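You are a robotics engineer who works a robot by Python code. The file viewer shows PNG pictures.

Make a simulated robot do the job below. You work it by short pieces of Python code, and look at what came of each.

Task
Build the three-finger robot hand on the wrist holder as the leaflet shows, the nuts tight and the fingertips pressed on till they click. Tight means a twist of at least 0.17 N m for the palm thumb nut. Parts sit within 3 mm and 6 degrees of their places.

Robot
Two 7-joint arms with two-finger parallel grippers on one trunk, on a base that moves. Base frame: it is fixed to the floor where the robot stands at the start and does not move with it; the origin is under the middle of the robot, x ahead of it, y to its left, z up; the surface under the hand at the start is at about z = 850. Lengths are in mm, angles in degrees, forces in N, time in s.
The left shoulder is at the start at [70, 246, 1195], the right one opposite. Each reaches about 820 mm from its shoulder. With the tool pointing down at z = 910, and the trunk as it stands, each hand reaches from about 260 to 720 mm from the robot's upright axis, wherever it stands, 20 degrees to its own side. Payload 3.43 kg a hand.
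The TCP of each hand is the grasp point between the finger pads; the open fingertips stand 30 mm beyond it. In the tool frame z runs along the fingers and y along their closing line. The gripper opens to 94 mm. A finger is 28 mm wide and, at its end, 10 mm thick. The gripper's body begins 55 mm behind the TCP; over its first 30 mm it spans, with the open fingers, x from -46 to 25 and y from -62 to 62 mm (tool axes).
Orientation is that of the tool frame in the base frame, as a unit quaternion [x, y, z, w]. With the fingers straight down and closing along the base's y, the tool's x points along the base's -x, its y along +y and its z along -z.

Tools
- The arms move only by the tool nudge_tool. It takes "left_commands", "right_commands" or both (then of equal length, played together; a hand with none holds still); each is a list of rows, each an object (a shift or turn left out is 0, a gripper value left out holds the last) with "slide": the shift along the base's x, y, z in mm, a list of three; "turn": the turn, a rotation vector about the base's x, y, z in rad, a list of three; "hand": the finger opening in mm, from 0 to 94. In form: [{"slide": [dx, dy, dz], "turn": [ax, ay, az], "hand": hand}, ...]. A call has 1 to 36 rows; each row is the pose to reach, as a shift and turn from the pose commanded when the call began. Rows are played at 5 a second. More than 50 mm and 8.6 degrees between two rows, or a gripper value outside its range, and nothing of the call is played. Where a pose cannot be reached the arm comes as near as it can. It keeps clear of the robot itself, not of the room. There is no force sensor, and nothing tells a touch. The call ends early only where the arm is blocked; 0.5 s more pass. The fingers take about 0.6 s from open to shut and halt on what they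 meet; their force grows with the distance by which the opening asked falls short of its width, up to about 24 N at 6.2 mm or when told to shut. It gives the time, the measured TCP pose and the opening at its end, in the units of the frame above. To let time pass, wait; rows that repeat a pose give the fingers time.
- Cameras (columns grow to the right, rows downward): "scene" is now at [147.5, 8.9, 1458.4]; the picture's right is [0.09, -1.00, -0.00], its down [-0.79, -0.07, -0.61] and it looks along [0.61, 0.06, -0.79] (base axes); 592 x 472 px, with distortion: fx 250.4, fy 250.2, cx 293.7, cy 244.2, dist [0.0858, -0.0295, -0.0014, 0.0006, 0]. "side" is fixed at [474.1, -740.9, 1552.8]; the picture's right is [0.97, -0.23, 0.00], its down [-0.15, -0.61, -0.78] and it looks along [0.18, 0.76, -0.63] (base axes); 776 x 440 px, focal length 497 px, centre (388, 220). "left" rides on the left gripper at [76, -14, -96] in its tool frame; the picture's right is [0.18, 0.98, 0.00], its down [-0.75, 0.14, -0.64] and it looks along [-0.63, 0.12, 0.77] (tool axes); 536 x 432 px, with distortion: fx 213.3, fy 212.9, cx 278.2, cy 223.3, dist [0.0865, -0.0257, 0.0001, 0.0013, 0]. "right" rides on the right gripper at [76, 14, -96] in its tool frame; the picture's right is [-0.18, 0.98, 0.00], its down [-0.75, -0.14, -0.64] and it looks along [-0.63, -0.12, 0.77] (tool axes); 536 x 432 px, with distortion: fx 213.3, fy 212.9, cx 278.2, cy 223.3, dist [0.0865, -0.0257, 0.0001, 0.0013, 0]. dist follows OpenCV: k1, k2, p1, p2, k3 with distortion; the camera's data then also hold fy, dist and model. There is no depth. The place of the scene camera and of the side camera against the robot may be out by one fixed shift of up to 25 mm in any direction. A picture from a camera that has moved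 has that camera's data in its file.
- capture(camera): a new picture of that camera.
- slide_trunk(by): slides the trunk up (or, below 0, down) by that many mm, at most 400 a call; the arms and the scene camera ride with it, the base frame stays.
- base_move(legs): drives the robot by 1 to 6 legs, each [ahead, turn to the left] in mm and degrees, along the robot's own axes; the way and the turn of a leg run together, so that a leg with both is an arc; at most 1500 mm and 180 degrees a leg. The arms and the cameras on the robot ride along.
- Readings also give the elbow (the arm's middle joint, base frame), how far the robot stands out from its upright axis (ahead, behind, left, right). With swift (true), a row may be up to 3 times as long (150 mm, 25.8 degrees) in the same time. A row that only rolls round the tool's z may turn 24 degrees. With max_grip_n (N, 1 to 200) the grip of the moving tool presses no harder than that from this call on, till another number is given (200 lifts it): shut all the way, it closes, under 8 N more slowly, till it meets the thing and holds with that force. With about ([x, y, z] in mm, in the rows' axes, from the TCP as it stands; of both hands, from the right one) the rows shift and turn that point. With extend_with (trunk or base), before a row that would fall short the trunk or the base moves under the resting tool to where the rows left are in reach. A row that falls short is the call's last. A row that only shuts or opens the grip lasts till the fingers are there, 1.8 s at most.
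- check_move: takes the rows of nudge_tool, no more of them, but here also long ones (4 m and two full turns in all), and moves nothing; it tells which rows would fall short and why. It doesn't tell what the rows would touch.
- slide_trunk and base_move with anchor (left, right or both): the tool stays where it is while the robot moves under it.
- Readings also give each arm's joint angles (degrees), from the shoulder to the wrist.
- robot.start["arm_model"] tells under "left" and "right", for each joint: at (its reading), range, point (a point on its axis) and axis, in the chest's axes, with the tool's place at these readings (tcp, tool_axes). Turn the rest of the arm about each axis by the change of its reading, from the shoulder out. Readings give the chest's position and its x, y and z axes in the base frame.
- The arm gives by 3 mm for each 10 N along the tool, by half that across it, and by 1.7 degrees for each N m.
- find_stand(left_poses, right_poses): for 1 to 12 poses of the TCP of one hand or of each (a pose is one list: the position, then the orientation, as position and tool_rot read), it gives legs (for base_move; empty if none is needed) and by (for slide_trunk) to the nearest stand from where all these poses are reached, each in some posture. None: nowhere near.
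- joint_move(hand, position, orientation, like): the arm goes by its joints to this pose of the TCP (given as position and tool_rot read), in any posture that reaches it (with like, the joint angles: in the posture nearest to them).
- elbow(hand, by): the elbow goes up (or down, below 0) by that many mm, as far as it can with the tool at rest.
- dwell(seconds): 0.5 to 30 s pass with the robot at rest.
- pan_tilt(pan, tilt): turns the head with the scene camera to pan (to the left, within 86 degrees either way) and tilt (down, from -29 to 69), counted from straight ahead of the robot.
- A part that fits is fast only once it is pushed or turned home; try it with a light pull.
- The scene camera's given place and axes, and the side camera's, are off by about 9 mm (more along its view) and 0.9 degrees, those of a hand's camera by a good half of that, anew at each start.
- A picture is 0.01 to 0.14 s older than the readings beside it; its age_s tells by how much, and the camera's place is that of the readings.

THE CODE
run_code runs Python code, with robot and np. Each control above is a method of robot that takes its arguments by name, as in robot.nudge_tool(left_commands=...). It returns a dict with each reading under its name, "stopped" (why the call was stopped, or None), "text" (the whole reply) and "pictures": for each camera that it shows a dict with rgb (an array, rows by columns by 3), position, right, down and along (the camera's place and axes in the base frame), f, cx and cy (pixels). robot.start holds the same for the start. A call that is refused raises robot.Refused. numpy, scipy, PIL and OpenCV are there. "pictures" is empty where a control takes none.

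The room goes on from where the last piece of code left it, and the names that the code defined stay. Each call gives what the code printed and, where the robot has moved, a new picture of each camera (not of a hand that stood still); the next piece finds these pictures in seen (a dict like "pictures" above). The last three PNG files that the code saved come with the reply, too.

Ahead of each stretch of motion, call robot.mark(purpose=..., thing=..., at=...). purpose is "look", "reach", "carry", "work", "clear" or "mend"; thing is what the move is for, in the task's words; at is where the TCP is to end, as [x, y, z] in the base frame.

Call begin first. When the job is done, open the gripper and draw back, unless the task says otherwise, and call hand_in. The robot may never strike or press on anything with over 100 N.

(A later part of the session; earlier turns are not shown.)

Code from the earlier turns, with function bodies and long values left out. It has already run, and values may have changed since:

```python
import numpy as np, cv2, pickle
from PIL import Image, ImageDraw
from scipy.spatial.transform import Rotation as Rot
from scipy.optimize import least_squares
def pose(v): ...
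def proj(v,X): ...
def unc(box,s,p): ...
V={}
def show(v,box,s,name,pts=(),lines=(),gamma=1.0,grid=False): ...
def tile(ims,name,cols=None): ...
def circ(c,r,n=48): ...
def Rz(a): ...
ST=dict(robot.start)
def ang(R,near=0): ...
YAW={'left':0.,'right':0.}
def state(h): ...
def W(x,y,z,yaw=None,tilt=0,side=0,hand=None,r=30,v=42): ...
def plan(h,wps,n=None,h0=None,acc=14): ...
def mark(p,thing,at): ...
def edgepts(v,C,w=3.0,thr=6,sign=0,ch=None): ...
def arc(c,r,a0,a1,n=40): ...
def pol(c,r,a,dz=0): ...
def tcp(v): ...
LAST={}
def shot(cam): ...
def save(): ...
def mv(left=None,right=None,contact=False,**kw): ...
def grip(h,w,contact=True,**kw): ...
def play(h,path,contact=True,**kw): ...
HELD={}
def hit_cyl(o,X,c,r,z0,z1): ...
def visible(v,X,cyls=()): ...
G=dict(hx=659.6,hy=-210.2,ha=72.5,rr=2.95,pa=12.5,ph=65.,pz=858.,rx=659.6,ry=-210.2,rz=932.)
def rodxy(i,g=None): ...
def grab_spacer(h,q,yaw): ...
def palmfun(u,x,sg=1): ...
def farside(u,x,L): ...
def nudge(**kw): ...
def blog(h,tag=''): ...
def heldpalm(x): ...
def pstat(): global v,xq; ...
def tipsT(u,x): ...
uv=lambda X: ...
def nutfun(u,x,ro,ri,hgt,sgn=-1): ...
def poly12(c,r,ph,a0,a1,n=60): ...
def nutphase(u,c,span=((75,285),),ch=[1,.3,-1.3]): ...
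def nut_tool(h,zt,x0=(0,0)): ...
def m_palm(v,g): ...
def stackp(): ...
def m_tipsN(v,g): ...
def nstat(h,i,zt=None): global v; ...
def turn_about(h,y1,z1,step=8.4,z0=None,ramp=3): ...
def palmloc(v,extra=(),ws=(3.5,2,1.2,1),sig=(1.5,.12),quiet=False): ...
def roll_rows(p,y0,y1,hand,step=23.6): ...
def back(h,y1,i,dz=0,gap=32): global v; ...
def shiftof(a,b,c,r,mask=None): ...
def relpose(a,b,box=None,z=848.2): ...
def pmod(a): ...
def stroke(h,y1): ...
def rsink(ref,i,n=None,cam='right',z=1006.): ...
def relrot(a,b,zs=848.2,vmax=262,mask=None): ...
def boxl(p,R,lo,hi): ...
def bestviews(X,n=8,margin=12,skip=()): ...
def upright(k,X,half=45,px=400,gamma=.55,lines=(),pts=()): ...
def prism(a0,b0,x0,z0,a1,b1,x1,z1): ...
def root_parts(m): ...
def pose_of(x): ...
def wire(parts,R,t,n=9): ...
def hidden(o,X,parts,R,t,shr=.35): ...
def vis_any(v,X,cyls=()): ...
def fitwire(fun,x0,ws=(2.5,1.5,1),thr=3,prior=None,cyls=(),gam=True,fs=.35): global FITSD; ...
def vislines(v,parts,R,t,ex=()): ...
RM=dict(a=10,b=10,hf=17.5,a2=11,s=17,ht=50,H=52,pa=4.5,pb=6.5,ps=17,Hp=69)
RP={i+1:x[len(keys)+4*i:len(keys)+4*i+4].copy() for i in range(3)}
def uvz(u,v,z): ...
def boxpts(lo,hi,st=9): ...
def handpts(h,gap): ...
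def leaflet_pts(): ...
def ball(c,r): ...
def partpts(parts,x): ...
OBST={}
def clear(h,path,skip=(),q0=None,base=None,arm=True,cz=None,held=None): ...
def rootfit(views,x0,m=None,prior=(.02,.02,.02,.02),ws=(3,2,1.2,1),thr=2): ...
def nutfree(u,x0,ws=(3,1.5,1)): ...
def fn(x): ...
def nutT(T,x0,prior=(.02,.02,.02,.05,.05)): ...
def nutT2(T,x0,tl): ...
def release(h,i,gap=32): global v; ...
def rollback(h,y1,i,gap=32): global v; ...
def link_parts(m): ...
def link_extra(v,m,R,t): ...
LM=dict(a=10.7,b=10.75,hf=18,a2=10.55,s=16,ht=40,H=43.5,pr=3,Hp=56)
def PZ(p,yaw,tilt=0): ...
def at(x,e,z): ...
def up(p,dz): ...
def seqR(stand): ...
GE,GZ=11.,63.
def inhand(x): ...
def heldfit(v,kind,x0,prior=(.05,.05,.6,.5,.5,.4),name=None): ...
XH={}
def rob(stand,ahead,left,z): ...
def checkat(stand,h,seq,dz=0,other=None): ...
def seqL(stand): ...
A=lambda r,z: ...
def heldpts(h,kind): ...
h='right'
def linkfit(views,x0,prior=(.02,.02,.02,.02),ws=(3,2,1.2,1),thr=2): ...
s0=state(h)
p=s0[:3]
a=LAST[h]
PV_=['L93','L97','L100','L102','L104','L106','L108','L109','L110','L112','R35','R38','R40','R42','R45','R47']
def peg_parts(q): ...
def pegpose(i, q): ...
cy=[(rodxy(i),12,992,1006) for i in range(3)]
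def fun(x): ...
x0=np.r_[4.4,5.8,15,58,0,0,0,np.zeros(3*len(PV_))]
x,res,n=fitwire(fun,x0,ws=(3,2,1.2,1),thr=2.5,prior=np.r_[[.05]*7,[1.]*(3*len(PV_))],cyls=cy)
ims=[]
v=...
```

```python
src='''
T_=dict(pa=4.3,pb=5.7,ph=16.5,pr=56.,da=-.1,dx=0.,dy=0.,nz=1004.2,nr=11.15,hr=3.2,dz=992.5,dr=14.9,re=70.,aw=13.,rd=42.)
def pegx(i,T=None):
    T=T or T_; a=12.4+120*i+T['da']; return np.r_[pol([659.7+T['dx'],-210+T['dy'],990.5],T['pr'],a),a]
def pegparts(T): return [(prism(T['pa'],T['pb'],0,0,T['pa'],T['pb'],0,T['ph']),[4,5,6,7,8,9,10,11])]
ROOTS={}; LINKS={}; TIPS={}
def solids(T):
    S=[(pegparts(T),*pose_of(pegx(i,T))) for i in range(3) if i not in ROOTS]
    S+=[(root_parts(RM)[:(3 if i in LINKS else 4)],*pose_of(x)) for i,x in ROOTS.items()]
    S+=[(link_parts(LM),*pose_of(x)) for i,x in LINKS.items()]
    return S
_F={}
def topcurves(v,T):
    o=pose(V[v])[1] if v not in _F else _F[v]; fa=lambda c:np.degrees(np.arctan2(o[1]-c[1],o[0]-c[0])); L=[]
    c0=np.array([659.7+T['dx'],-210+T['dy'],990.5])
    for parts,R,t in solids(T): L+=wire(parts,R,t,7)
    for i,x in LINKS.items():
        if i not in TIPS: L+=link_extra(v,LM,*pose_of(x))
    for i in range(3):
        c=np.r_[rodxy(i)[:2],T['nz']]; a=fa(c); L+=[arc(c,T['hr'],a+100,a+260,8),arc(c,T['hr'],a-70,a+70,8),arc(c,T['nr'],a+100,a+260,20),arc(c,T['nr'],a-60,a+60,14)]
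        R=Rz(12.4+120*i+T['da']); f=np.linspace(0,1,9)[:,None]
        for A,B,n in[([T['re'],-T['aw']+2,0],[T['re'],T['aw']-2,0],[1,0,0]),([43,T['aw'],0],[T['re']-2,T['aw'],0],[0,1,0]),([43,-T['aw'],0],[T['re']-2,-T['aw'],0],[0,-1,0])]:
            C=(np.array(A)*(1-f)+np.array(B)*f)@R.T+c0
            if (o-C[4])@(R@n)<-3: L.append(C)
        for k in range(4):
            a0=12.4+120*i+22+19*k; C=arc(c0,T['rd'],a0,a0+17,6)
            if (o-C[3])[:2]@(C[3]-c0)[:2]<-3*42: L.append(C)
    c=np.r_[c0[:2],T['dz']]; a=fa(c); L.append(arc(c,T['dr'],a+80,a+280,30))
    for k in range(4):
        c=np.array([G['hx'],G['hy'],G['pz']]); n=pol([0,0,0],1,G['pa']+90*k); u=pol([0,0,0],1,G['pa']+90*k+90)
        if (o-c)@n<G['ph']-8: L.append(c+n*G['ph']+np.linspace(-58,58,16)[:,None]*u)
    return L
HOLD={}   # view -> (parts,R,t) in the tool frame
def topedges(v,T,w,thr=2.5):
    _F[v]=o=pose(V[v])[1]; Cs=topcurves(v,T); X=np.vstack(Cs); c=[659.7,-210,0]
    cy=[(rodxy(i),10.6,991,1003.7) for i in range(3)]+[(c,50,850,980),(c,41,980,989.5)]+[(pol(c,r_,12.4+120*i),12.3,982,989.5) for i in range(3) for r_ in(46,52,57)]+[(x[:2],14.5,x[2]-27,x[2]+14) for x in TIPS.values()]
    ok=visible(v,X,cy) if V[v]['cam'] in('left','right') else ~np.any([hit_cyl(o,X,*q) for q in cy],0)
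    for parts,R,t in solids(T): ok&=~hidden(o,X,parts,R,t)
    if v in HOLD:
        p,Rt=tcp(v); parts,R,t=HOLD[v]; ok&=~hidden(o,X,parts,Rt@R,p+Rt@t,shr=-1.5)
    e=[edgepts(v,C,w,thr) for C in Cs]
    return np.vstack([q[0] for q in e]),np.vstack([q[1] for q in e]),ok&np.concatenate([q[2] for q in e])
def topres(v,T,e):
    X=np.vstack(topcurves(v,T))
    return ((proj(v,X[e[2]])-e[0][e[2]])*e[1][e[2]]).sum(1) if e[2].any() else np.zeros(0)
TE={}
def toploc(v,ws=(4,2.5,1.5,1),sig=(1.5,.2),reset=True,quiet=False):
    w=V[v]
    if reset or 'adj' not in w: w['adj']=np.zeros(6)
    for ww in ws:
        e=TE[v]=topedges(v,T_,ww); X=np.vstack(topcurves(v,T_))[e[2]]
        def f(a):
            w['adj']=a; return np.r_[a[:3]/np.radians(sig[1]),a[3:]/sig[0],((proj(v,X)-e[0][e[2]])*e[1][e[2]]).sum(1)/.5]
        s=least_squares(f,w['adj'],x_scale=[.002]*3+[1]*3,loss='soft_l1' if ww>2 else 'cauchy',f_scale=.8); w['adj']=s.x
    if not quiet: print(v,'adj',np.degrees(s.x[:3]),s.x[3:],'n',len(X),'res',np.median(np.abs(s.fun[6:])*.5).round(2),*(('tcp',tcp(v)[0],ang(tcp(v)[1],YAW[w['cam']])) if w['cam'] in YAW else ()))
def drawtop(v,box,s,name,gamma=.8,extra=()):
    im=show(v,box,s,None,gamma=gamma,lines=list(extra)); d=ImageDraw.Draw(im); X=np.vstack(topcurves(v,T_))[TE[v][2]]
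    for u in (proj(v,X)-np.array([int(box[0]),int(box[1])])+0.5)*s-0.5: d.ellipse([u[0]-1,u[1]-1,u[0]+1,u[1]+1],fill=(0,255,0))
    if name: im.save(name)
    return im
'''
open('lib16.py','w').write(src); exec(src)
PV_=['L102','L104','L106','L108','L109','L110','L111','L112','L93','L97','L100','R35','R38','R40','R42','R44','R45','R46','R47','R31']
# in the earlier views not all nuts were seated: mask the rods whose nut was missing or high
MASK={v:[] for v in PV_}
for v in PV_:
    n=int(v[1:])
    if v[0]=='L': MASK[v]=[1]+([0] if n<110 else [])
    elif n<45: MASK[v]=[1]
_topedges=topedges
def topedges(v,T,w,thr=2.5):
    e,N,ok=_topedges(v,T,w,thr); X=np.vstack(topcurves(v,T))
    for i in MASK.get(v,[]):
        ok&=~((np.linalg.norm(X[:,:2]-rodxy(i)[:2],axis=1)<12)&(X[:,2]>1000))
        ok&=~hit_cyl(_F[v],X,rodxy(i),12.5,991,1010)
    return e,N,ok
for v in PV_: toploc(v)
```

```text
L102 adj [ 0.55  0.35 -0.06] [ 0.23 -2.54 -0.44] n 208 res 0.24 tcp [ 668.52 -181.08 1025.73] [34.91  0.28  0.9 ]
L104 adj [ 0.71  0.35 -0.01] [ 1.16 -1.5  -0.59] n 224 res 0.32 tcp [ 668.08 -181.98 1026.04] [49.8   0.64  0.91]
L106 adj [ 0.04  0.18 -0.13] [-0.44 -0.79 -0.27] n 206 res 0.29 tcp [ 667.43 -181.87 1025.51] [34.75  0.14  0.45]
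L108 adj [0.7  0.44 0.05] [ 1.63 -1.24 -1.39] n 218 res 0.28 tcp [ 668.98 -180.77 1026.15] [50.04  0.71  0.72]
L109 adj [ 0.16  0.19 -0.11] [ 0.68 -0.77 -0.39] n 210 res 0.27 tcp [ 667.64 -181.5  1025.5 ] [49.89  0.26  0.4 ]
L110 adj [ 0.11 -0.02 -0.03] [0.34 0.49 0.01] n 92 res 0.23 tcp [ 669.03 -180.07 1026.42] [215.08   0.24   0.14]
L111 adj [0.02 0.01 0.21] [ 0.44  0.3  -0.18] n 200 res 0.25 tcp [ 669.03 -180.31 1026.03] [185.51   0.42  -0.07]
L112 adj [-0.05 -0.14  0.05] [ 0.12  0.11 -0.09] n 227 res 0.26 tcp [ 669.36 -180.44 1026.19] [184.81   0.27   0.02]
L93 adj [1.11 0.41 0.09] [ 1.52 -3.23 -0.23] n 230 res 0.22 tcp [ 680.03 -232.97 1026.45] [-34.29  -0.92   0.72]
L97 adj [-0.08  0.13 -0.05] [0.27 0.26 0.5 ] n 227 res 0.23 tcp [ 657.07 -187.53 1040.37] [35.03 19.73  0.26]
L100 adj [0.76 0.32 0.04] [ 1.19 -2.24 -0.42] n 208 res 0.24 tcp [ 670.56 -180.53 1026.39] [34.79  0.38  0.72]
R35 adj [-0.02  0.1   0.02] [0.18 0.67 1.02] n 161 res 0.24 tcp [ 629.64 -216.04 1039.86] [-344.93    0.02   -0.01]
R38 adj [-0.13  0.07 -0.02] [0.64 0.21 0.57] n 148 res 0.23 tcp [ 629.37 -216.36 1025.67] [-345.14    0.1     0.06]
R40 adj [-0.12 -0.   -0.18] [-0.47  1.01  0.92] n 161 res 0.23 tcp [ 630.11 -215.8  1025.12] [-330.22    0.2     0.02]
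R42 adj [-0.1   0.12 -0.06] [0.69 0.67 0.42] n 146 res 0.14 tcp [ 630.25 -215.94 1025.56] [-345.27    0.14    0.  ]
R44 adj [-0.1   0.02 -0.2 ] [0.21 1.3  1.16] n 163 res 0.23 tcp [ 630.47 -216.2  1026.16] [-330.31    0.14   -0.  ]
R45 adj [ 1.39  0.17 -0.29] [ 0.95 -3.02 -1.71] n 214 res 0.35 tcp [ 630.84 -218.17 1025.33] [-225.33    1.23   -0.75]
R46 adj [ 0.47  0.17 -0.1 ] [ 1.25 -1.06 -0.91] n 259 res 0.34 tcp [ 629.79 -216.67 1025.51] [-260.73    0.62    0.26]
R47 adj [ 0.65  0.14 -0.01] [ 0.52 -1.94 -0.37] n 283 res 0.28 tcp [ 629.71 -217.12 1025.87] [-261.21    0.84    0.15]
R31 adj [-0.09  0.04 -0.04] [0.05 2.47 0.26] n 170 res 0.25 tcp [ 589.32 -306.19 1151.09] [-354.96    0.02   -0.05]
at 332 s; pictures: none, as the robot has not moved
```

```python
T_.update({k+str(i):0. for i in range(3) for k in('r','t')})
def pegx(i,T=None):
    T=T or T_; a=12.4+120*i+T['da']; return np.r_[np.array([659.7+T['dx'],-210+T['dy'],990.5])+Rz(a)@[T['pr']+T['r%d'%i],T['t%d'%i],0],a]
def topbundle(views,free,ws=(2.5,1.5,1),sig=(1.2,.13)):
    from scipy.sparse import lil_matrix
    for w in ws:
        E={v:topedges(v,T_,w) for v in views}; nf=len(free); ln=[int(E[v][2].sum()) for v in views]
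        x0=np.r_[[T_[k] for k in free],np.concatenate([V[v]['adj'] for v in views])]
        def f(x):
            T=dict(T_); T.update(zip(free,x[:nf])); r=[]
            for j,v in enumerate(views):
                a=V[v]['adj']=x[nf+6*j:nf+6*j+6].copy(); r+=[a[:3]/np.radians(sig[1]),a[3:]/sig[0],topres(v,T,E[v])/.6]
            return np.concatenate(r)
        Sp=lil_matrix((sum(ln)+6*len(views),len(x0)),dtype=int); r0=0
        for j,l in enumerate(ln): Sp[r0:r0+l+6,nf+6*j:nf+6*j+6]=1; Sp[r0:r0+l+6,:nf]=1; r0+=l+6
        from scipy.optimize._numdiff import approx_derivative,group_columns
        Sp=Sp.tocsr(); gr=group_columns(Sp)
        s=least_squares(f,x0,jac=lambda x:approx_derivative(f,x,method='2-point',abs_step=1e-6,sparsity=(Sp,gr)).toarray(),x_scale='jac',loss='soft_l1',f_scale=.8,max_nfev=8)
        f(s.x); T_.update(zip(free,s.x[:nf].tolist()))
    sd=np.sqrt(np.diag(np.linalg.inv(s.jac.T@s.jac))); print({k:(round(T_[k],2),round(e,2)) for k,e in zip(free,sd.tolist())},np.median(np.abs(s.fun))*.6)
    for v in views: print(v,np.degrees(V[v]['adj'][:3]),V[v]['adj'][3:],end=' | ')
import time; t0=time.time()
topbundle(PV_,['pa','pb','ph','da','r0','r1','r2','t0','t1','t2','nz','nr','hr','dz','dr','re','aw','rd','dx','dy']); print(time.time()-t0)
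tile([drawtop(v,(120,0,440,270),3,None,gamma=1.1) for v in('L93','L104','R46','L112')],'a.png',2)
```

```text
Traceback (most recent call last):
  File "code164", line 23, in <module>
    topbundle(PV_,['pa','pb','ph','da','r0','r1','r2','t0','t1','t2','nz','nr','hr','dz','dr','re','aw','rd','dx','dy']); print(time.time()-t0)
    ~~~~~~~~~^^^^^^^^^^^^^^^^^^^^^^^^^^^^^^^^^^^^^^^^^^^^^^^^^^^^^^^^^^^^^^^^^^^^^^^^^^^^^^^^^^^^^^^^^^^^^^^^^^^^^^^^^^^
  File "code164", line 18, in topbundle
    s=least_squares(f,x0,jac=lambda x:approx_derivative(f,x,method='2-point',abs_step=1e-6,sparsity=(Sp,gr)).toarray(),x_scale='jac',loss='soft_l1',f_scale=.8,max_nfev=8)
  File "code164", line 12, in f
    a=V[v]['adj']=x[nf+6*j:nf+6*j+6].copy(); r+=[a[:3]/np.radians(sig[1]),a[3:]/sig[0],topres(v,T,E[v])/.6]
                                                                                       ~~~~~~^^^^^^^^^^
IndexError: boolean index did not match indexed array along axis 0; size of axis is 520 but size of corresponding boolean axis is 514
at 332 s; pictures: none, as the robot has not moved
```

```python
s_=open('lib16.py').read()
s_=s_.replace("if (o-C[4])@(R@n)<-3: L.append(C)","if (o-c00-Rz(12.4+120*i)@(np.sign(n)*[70,13,0]))@(Rz(12.4+120*i)@n)<-3: L.append(C)")
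s_=s_.replace("if (o-C[3])[:2]@(C[3]-c0)[:2]<-3*42: L.append(C)","if (o-pol(c00,42,a0+9))@pol([0,0,0],1,a0+9)<-3: L.append(C)")
s_=s_.replace("    for parts,R,t in solids(T): L+=wire(parts,R,t,7)\n","    c00=np.array([659.7,-210,990.5])\n    for parts,R,t in solids(T): L+=wire(parts,R,t,7)\n")
open('lib16.py','w').write(s_)
i0=s_.index('def topcurves'); i1=s_.index('HOLD={}'); exec(s_[i0:i1])
for v in PV_: toploc(v,quiet=True,sig=(1.2,.1))
t0=time.time()
topbundle(PV_,['pa','pb','ph','da','r0','r1','r2','t0','t1','t2','nz','nr','hr','dz','dr','re','aw','rd','dx','dy']); print(time.time()-t0)
for v in PV_: TE[v]=topedges(v,T_,1)
tile([drawtop(v,(120,0,440,270),3,None,gamma=1.1) for v in('L93','L104','R46','L112')],'a.png',2)
```

```text
{'pa': (4.19, 0.02), 'pb': (5.61, 0.02), 'ph': (16.4, 0.09), 'da': (0.01, 0.04), 'r0': (0.15, 0.07), 'r1': (0.17, 0.06), 'r2': (0.02, 0.05), 't0': (-0.08, 0.05), 't1': (-0.23, 0.06), 't2': (0.1, 0.04), 'nz': (1004.52, 0.09), 'nr': (11.23, 0.02), 'hr': (3.22, 0.03), 'dz': (992.83, 0.13), 'dr': (14.83, 0.05), 're': (70.04, 0.06), 'aw': (13.13, 0.04), 'rd': (42.02, 0.04), 'dx': (-0.4, 0.04), 'dy': (-0.61, 0.03)} 0.20774544749920332
L102 [-0.01  0.04 -0.06] [-0.82 -1.6   0.1 ] | L104 [-0.05  0.05 -0.03] [ 0.09 -0.29  0.23] | L106 [ 0.03 -0.01 -0.06] [-1.12 -1.13  0.12] | L108 [-0.05  0.11  0.02] [ 0.49 -0.03 -0.64] | L109 [-0.06  0.02  0.01] [ 0.1  -0.86 -0.17] | L110 [ 0.02 -0.01 -0.04] [0.09 0.17 0.  ] | L111 [ 0.11 -0.    0.15] [ 0.35 -0.25  0.09] | L112 [ 0.04 -0.03  0.01] [ 0.12 -0.53 -0.2 ] | L93 [0.06 0.04 0.08] [ 0.51 -1.23 -0.85] | L97 [-0.02  0.07  0.13] [-0.04 -0.61  0.5 ] | L100 [ 0.05 -0.01  0.02] [ 0.09 -0.93  0.19] | R35 [0.13 0.06 0.03] [-0.33 -0.29  1.02] | R38 [0.02 0.02 0.06] [ 0.18 -0.82  0.61] | R40 [ 0.06  0.   -0.08] [-0.85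 -0.2   1.17] | R42 [0.08 0.06 0.04] [ 0.24 -0.51  0.45] | R44 [ 0.08  0.03 -0.05] [-0.11 -0.06  1.36] | R45 [ 0.24  0.09 -0.08] [ 0.88 -0.89  0.22] | R46 [ 0.06 -0.03 -0.06] [ 0.54 -0.83  0.41] | R47 [ 0.03  0.02 -0.02] [ 0.11 -0.85  0.83] | R31 [ 0.05 -0.01  0.06] [-0.4   0.94  0.44] | 39.409528493881226
at 332 s; pictures: a.png
```

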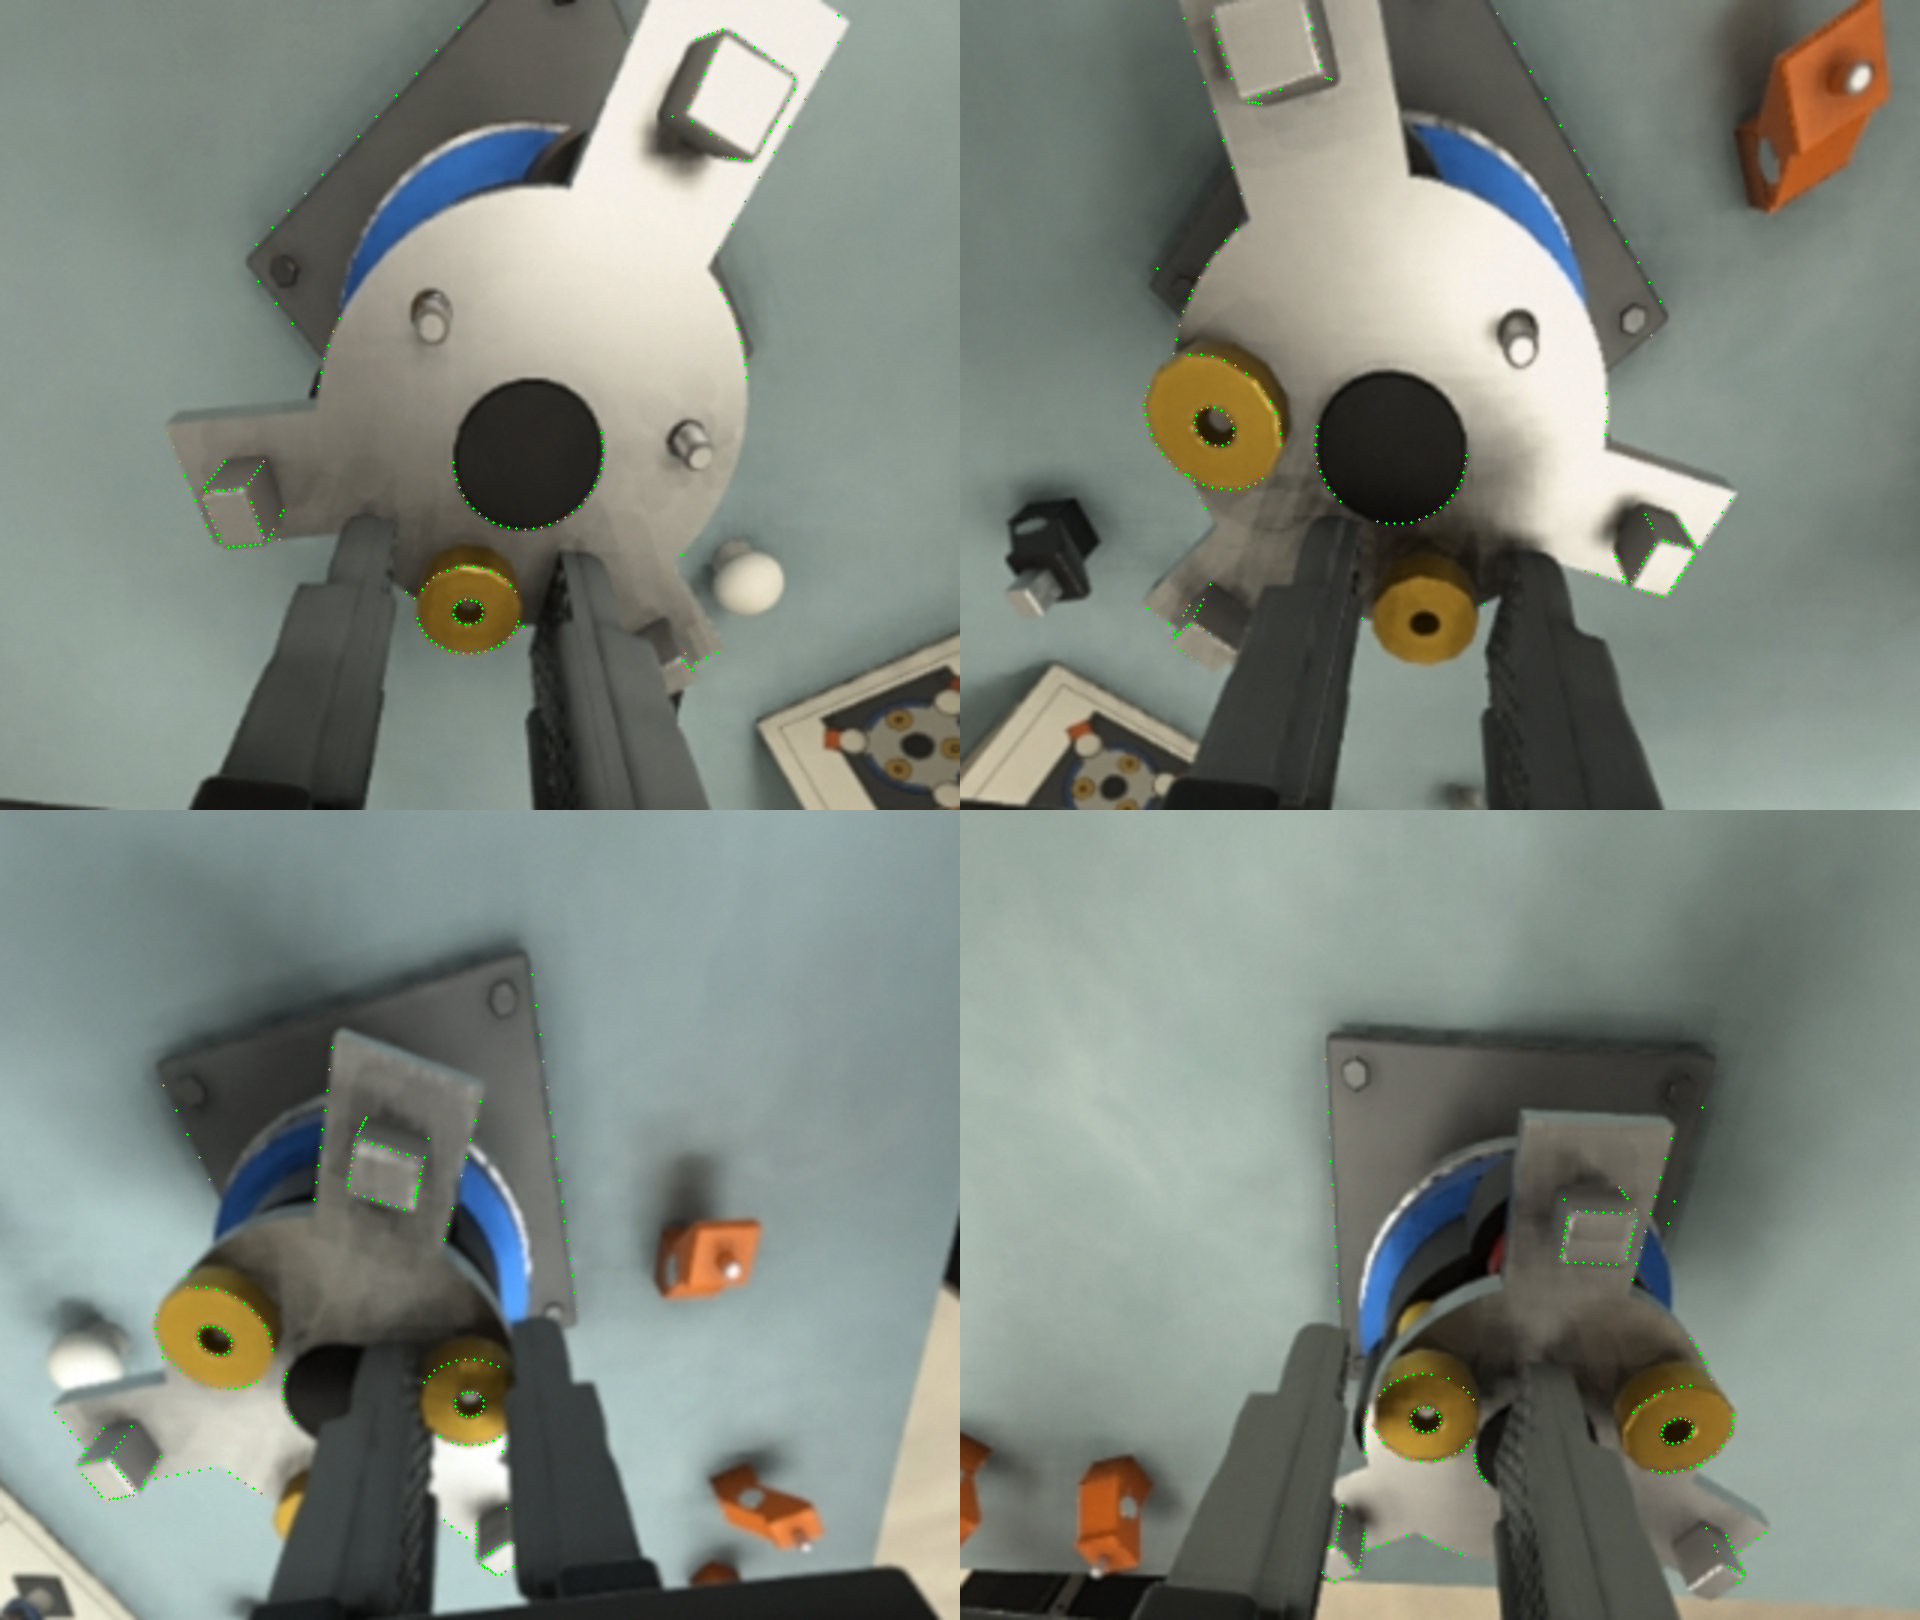

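```python
h='right'; s0=state(h); RP[3][2]=848.6; g=at(RP[3],GE,GZ); yw=RP[3][3]-360
OBST['stack']=np.vstack([circ([G['hx'],G['hy'],z],r,40) for z,r in[(1007,60),(990,71),(1005,42),(1005,20),(930,50),(858,90)]])
L_=[W(s0[0]+2,s0[1],1078,-256,r=28,v=34),W(g[0]-12,g[1],1062,-210,hand=42,r=55),W(g[0],g[1],g[2]+42,yw,v=22)]
path=plan(h,L_); print(len(path),g); clear(h,np.vstack([path[2:],[[*g,yw,0,0,42]]]))
r=mv(right=L_,check=True)
if 'every row' in r['text']:
    mark('reach','black finger root',g); mv(right=L_); v=LAST[h]
    xr=rootfit([v],RP[3],prior=(.02,.02,.5,.02))
    tile([upright(v,at(xr,8,35),48,600,lines=vislines(v,root_parts(RM),*pose_of(xr)))],'a.png')
```

```text
14 [ 830.98 -206.32  911.6 ]
{'table': (33.4, 12), 'stack': (32.3, 3), 'root3': (10.2, 12), 'w3': (25.5, 12)}
q end [88. 19. 74. 58. 71. 90. 34.  0.] max ik err 0.0
14 rows; every row is in reach
R48  [ 832.01 -207.05  952.12 -201.13    0.17   -0.08] dev [ 1.13 -0.81 -1.63] [0.15 0.14 0.02] gap 41.3 q [93 21 73 61 73 93 34] cz 1198.0 t 335.7
root [ 841.88 -210.24  848.84  158.66] 0.33 155 sd [0.18 0.12 0.39 0.25]
at 336 s; pictures: scene, right, side, a.png
```

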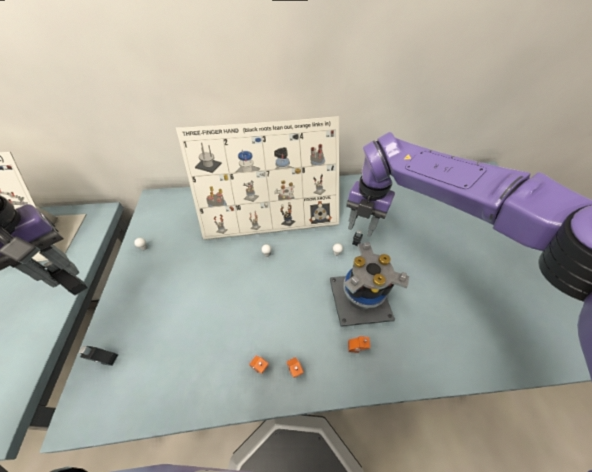

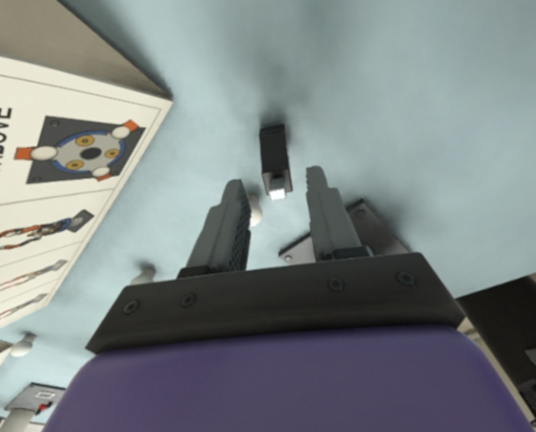

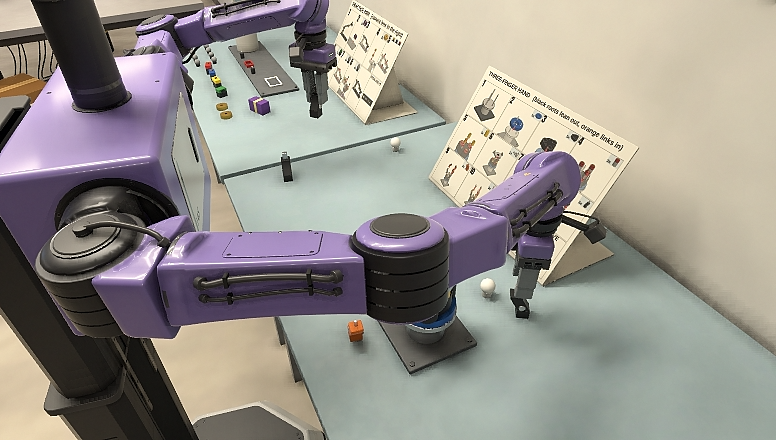

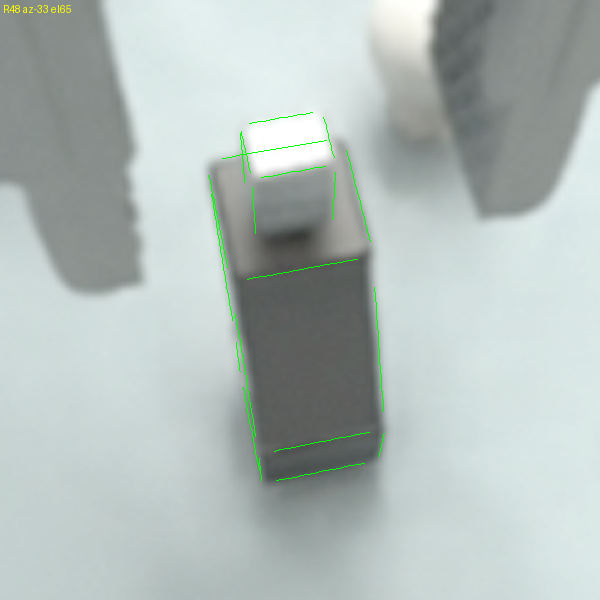

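```python
xr[2]=848.7; g=at(xr,GE,GZ); yw=xr[3]-360
mv(right=[W(g[0],g[1],g[2]+14,yw,r=8,v=14),W(*g,yw,v=7)]); v0=LAST[h]
xa=rootfit([v0],xr,prior=(.02,.02,.5,.02)); p,R=tcp(v0); ft=(xa[:3]-p)@R; print('foot in tool',ft)
grip(h,0); v=LAST[h]; XH[h]=heldfit(v,'root',[ft[0],0,ft[2],0,0,0])
def placegoal(h,tx,near,dz=0):
    """TCP pose (xyz,yaw,tilt,side) that puts the held part's foot at tx=[x,y,z,lean]"""
    Ri,ti=inhand(XH[h]); Rw,tw=pose_of(tx); Rt=Rw@Ri.T; return np.r_[tw+[0,0,dz]-Rt@ti,ang(Rt,near)]
def heldoff(h,v,tx):
    p,R=tcp(v); Ri,ti=inhand(XH[h]); Rw,tw=pose_of(tx); d=p+R@ti-tw; w=np.degrees(Rot.from_matrix(Rw.T@R@Ri).as_rotvec())
    print('  foot off (world)',d,'(lean,side)',(d@Rw)[:2],'turn (roll,pitch,yaw)',w); return d,w
def hoverlook(h,kind,tx,box=(130,20,430,270),name='a.png',refit=True,ws=(4,2.5,1.5,1)):
    v=LAST[h]
    if refit: XH[h]=heldfit(v,kind,XH[h],prior=(.05,.05,2,.5,.5,.6))
    HOLD[v]=((root_parts(RM) if kind=='root' else link_parts(LM)),*inhand(XH[h])); HELD[v]=[]
    toploc(v,ws=ws); blog(h); d,w=heldoff(h,v,tx)
    if name: drawtop(v,box,4,name,gamma=.8)
    return d,w
if 20.3<ST['right_finger_gap']<22:
    OBST.pop('root3'); tx=pegx(1); q=placegoal(h,tx,-227,T_['ph']+7); s0=state(h); print(q)
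    L_=[W(s0[0]-2,s0[1],1070,-205,r=60),W(q[0]+45,q[1]-10,q[2]+42,-222,r=50),W(q[0],q[1],q[2]+22,*q[3:],r=12,v=22),W(*q,v=7)]
    path=plan(h,L_); clear(h,path[:-3],held=heldpts(h,'root'))
    r=mv(right=L_,check=True)
    if 'every row' in r['text']:
        mark('carry','black finger root',q[:3]-[0,0,T_['ph']+7]); mv(right=L_); d,w=hoverlook(h,'root',tx)
```

```text
R49  [ 832.38 -206.57  911.56 -201.29    0.24   -0.  ] dev [ 1.04 -0.48 -0.19] [0.13 0.33 0.07] gap 41.3 q [89 20 73 59 72 89 35] cz 1198.0 t 337.0
root [ 841.84 -211.11  848.97  158.88] 0.23 137 sd [0.12 0.08 0.22 0.17]
foot in tool [10.72  0.79 62.54]
R50  [ 832.38 -206.57  911.56 -201.29    0.24   -0.  ] dev [-0.31  0.18 -0.01] [-0.06 -0.15 -0.17] gap 20.9 q [89 20 73 59 72 89 35] cz 1198.0 t 337.6
held root [ 9.75 -0.82 65.44  2.24  0.43  2.07] 0.24 132 sd [0.17 0.07 0.55 0.32 0.15 0.44]
[ 616.16 -163.96 1079.66 -225.35    2.07    0.43]
{'table': (6.2, 0), 'stack': (31.0, 6), 'w3': (36.5, 0)}
q end [111.  39.  84. 112.  75. 109.  84.   0.] max ik err 0.0
14 rows; every row is in reach
R51  [ 615.03 -163.52 1081.53 -225.47    1.59    0.28] dev [-1.31  0.51  2.17] [-0.26 -0.51 -0.13] gap 21.1 q [107  40  84 116  72 108  88] cz 1198.0 t 340.7
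held root [ 9.35 -0.41 65.45  2.57  0.14  2.14] 0.21 99 sd [0.13 0.09 0.17 0.36 0.16 0.2 ]
R51 adj [ 0.01  0.13 -0.  ] [ 1.26 -0.49  0.03] n 200 res 0.26 tcp [ 616.08 -163.98 1081.68] [-225.47    1.69    0.36]
bias [ 0.8  -0.45  1.04] mean [-0.33  1.03  1.09]
  foot off (world) [-0.3  -0.29 25.49] (lean,side) [-0.01  0.42] turn (roll,pitch,yaw) [ 0.2   0.46 -0.44]
at 341 s; pictures: scene, right, side, a.png
```

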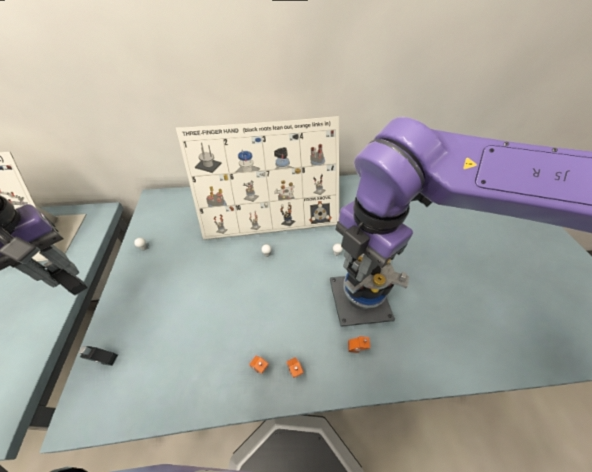

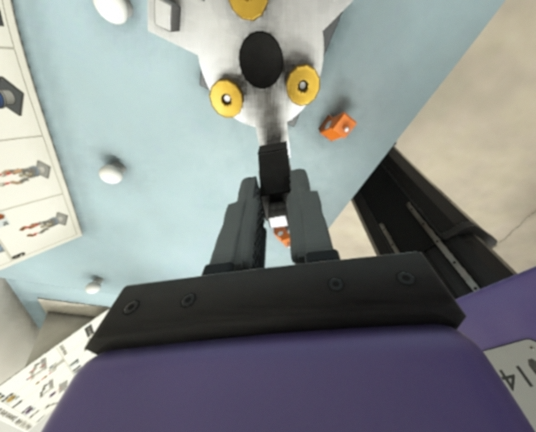

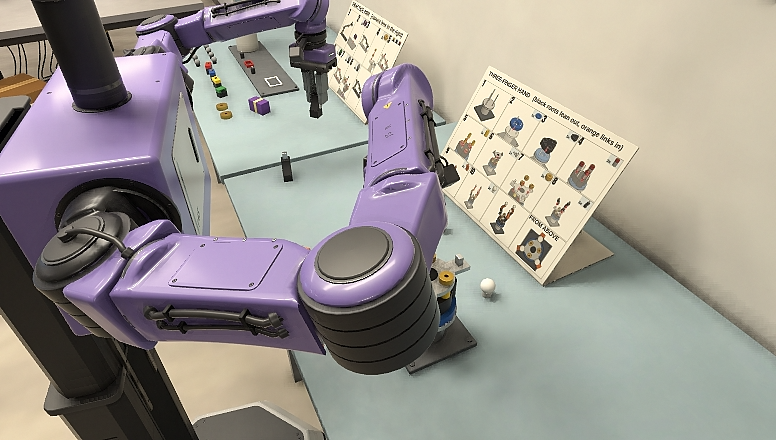

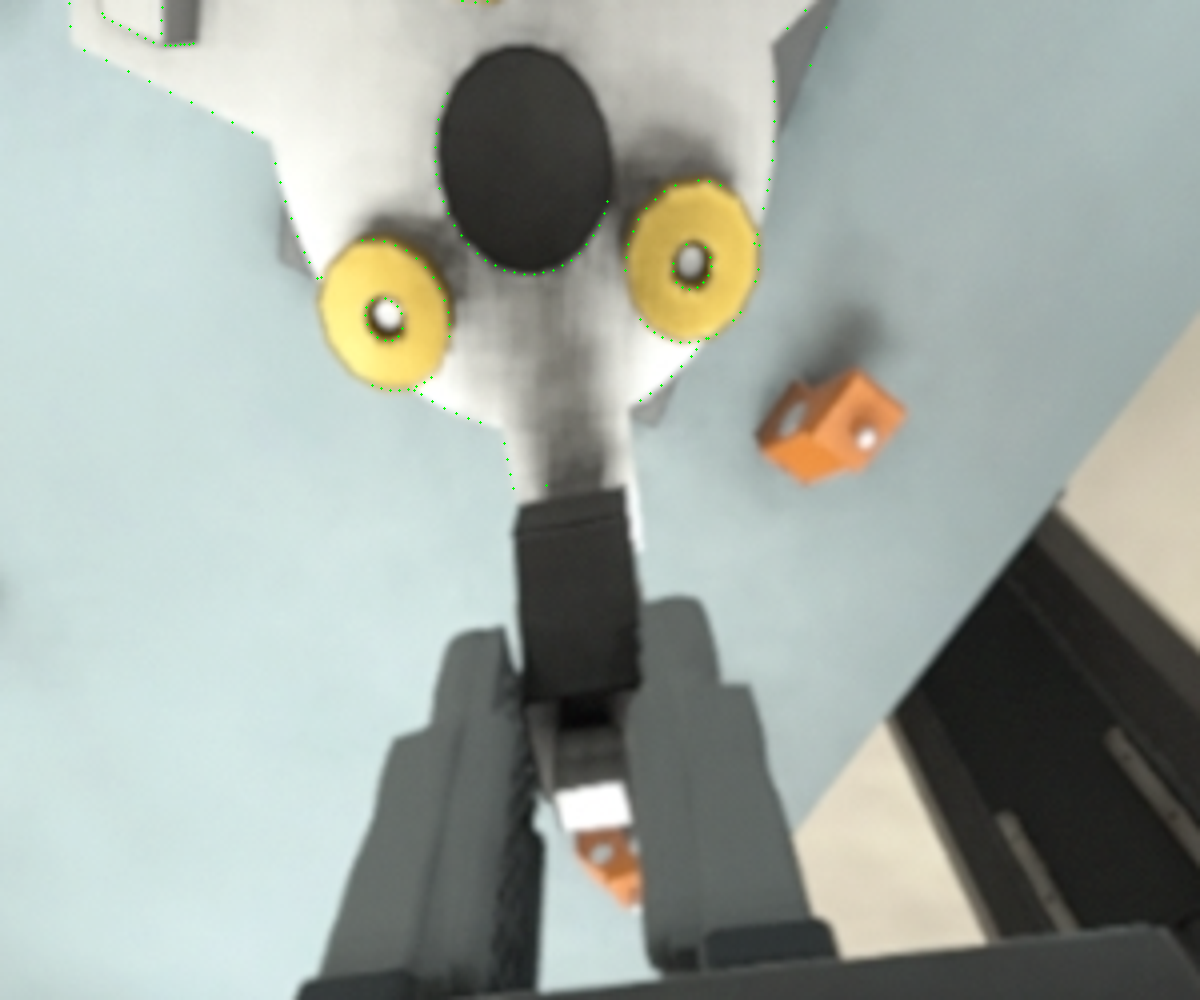

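```python
xA=heldfit('R50','root',[10.7,-.4,62.6,0,0,0],prior=(.05,.05,20,20,20,20)); xB=heldfit('R51','root',[10.7,-.4,62.6,0,0,0],prior=(.05,.05,20,20,20,20))
xC=heldfit('R51','root',xB,prior=(.05,.05,3,1,1,1))
ims=[]
for k,x_ in[('R49',[10.72,.79,62.54,0,0,0]),('R50',xA),('R51',xB),('R51',XH[h])]:
    ims.append(show(k+'t',(250,132,305,240),9,None,gamma=.55,lines=vislines(k+'t',root_parts(RM),*inhand(x_))))
tile(ims,'a.png')
tile([show(k+'t',(250,132,305,240),9,None,gamma=.55) for k in('R49','R50','R51','L116')],'b.png')
```

```text
held root [10.18 -0.35 62.6   0.   -0.    0.  ] 0.35 108 sd [0.09 0.06 0.02 0.02 0.02 0.02]
held root [10.05  0.08 62.6  -0.    0.    0.  ] 0.36 90 sd [0.08 0.06 0.02 0.02 0.02 0.02]
held root [10.18 -0.21 62.58  1.    0.95  0.49] 0.19 90 sd [0.1  0.09 0.12 0.38 0.18 0.17]
at 341 s; pictures: a.png, b.png
```

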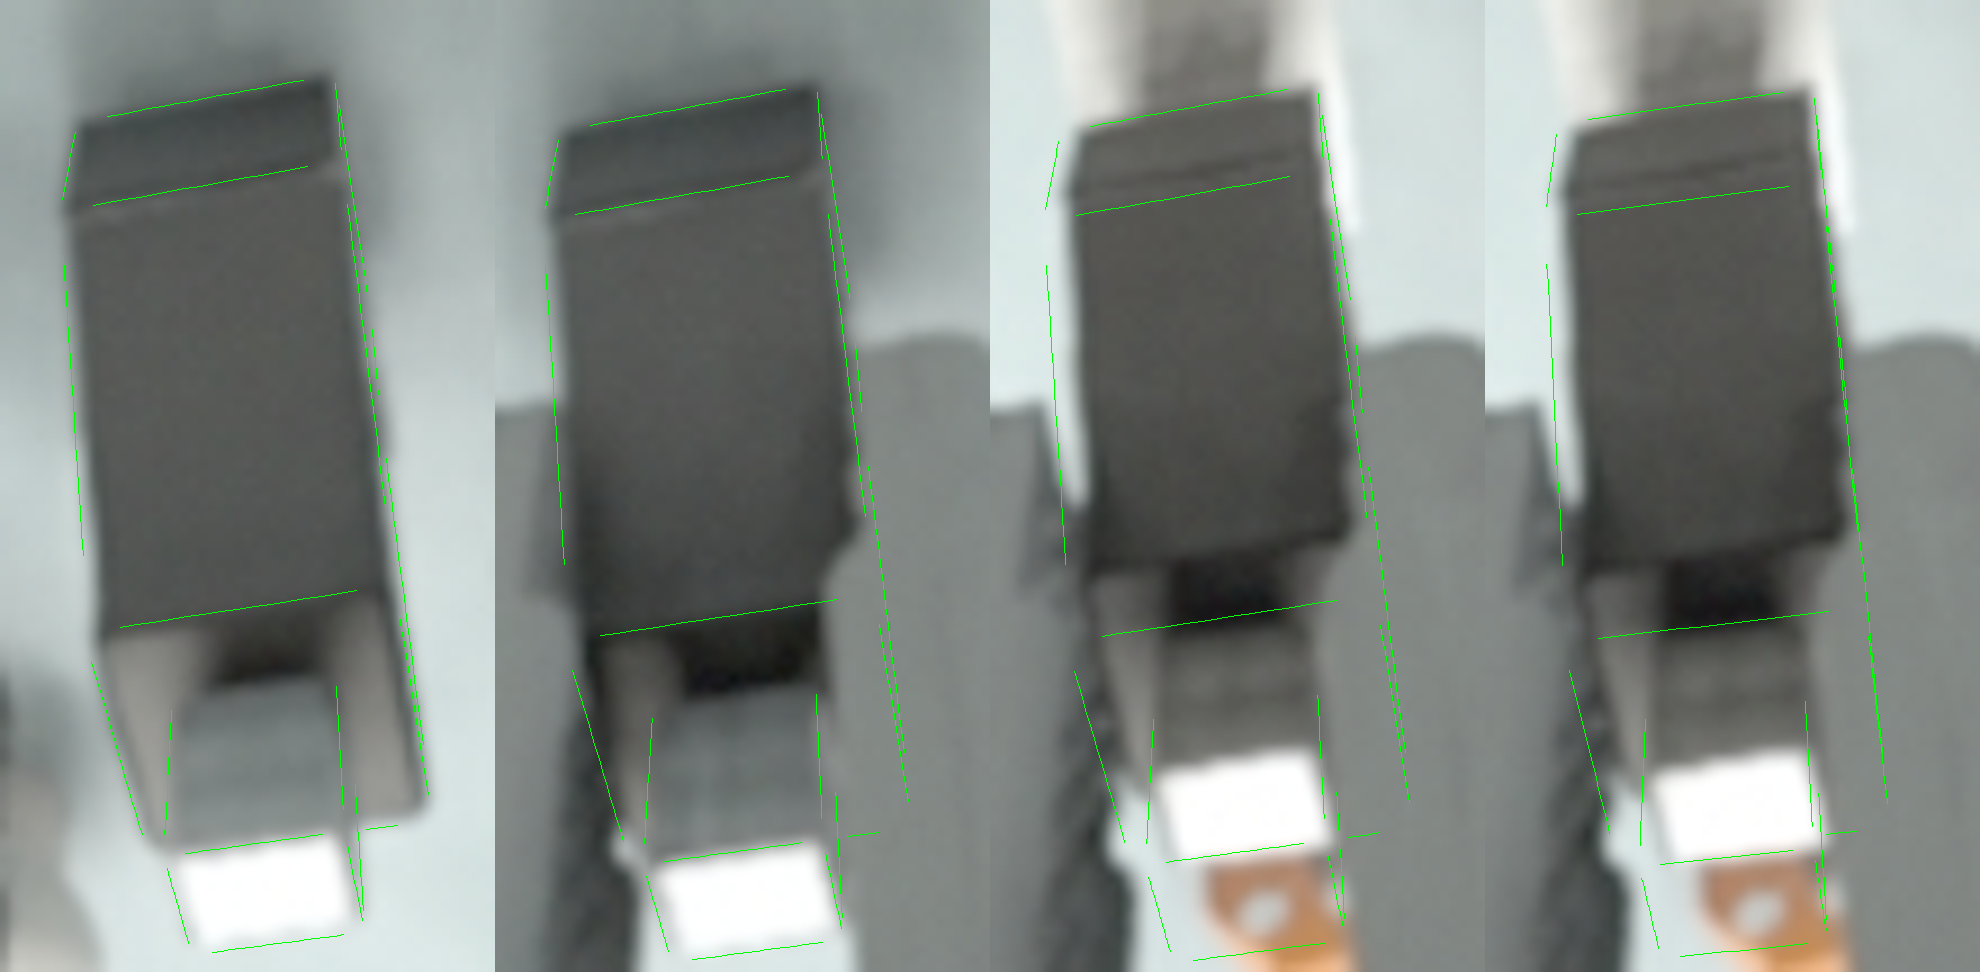

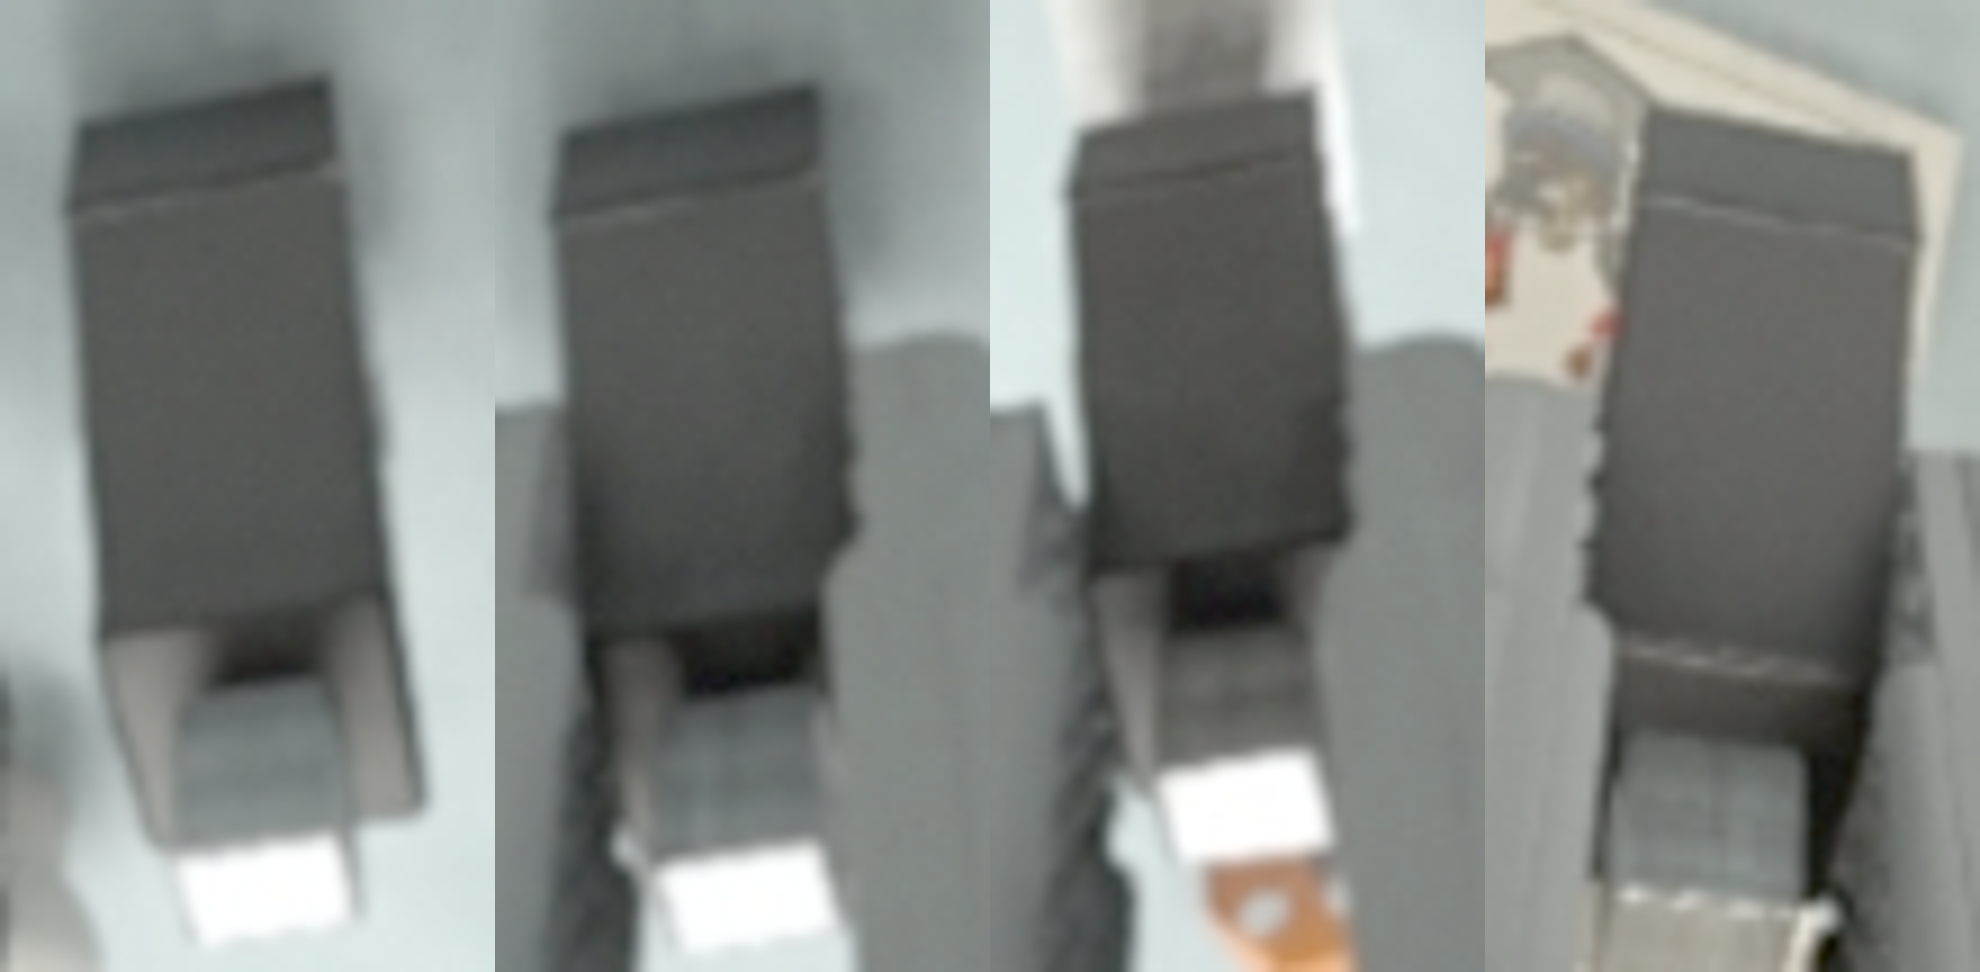

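```python
m=RM; bx=(250,132)
C3=np.array([[-m['a'],-m['b'],0],[-m['a'],m['b'],0],[-m['a'],-m['b'],m['hf']],[-m['a'],m['b'],m['hf']],[m['s']-m['a2'],-m['b'],m['H']],[m['ps']-m['pa'],-m['pb'],m['Hp']],[m['ps']-m['pa'],m['pb'],m['Hp']],[m['ps']+m['pa'],-m['pb'],m['Hp']],[m['ps']+m['pa'],m['pb'],m['Hp']]])
for k,off,pts in[('R51',990,[(1082,130),(1313,92),(1068,192),(1325,150),(1088,577),(1157,772),(1312,750),(1185,865),(1332,845)]),('R50',495,[(565,133),(820,85),(550,222),(832,173),(585,645),(652,870),(820,843),(682,953),(843,930)])]:
    U=np.array([unc(bx,9,(p[0]-off,p[1])) for p in pts])
    def f(x): R,t=inhand(x); return np.r_[(proj(k+'t',C3@R.T+t)-U).ravel(),x[3]*.5,x[4]*.5]
    s=least_squares(f,[10,0,63,0,0,0]); print(k,s.x,np.abs(s.fun).max())
    xx=heldfit(k,'root',s.x,prior=(.05,.05,.05,1,1,.05))
    if k=='R51': x51=xx
XH[h]=x51; d,w=heldoff(h,'R51',tx)
dv=shot('side'); sv=shot('scene'); lv=shot('left')
p,R=tcp('R51'); Ri,ti=inhand(x51); L=lambda u:vislines(u,root_parts(RM),R@Ri,p+R@ti)
tile([show('R51t',(250,132,305,240),6,None,gamma=.55,lines=vislines('R51t',root_parts(RM),Ri,ti)),upright(sv,tx[:3]+[0,0,35],60,640,lines=L(sv)),upright(dv,tx[:3]+[0,0,35],60,640,lines=L(dv))],'a.png')
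```

```text
R51 [ 5.05 -0.34 76.89  0.44 -0.05 -1.29] 1.1239908892636379
held root [ 5.23 -0.53 76.61  0.96  0.02 -1.26] 0.26 134 sd [0.2  0.1  0.59 0.41 0.18 0.33]
R50 [ 8.95 -0.19 66.71 -0.03 -0.46  2.49] 0.9044761820617282
held root [ 9.71 -0.83 65.71  2.26  0.39  2.25] 0.24 131 sd [0.17 0.08 0.56 0.33 0.15 0.44]
  foot off (world) [-3.39  2.92 14.45] (lean,side) [4.44 0.53] turn (roll,pitch,yaw) [ 0.42 -2.94  1.16]
at 341 s; pictures: a.png
```

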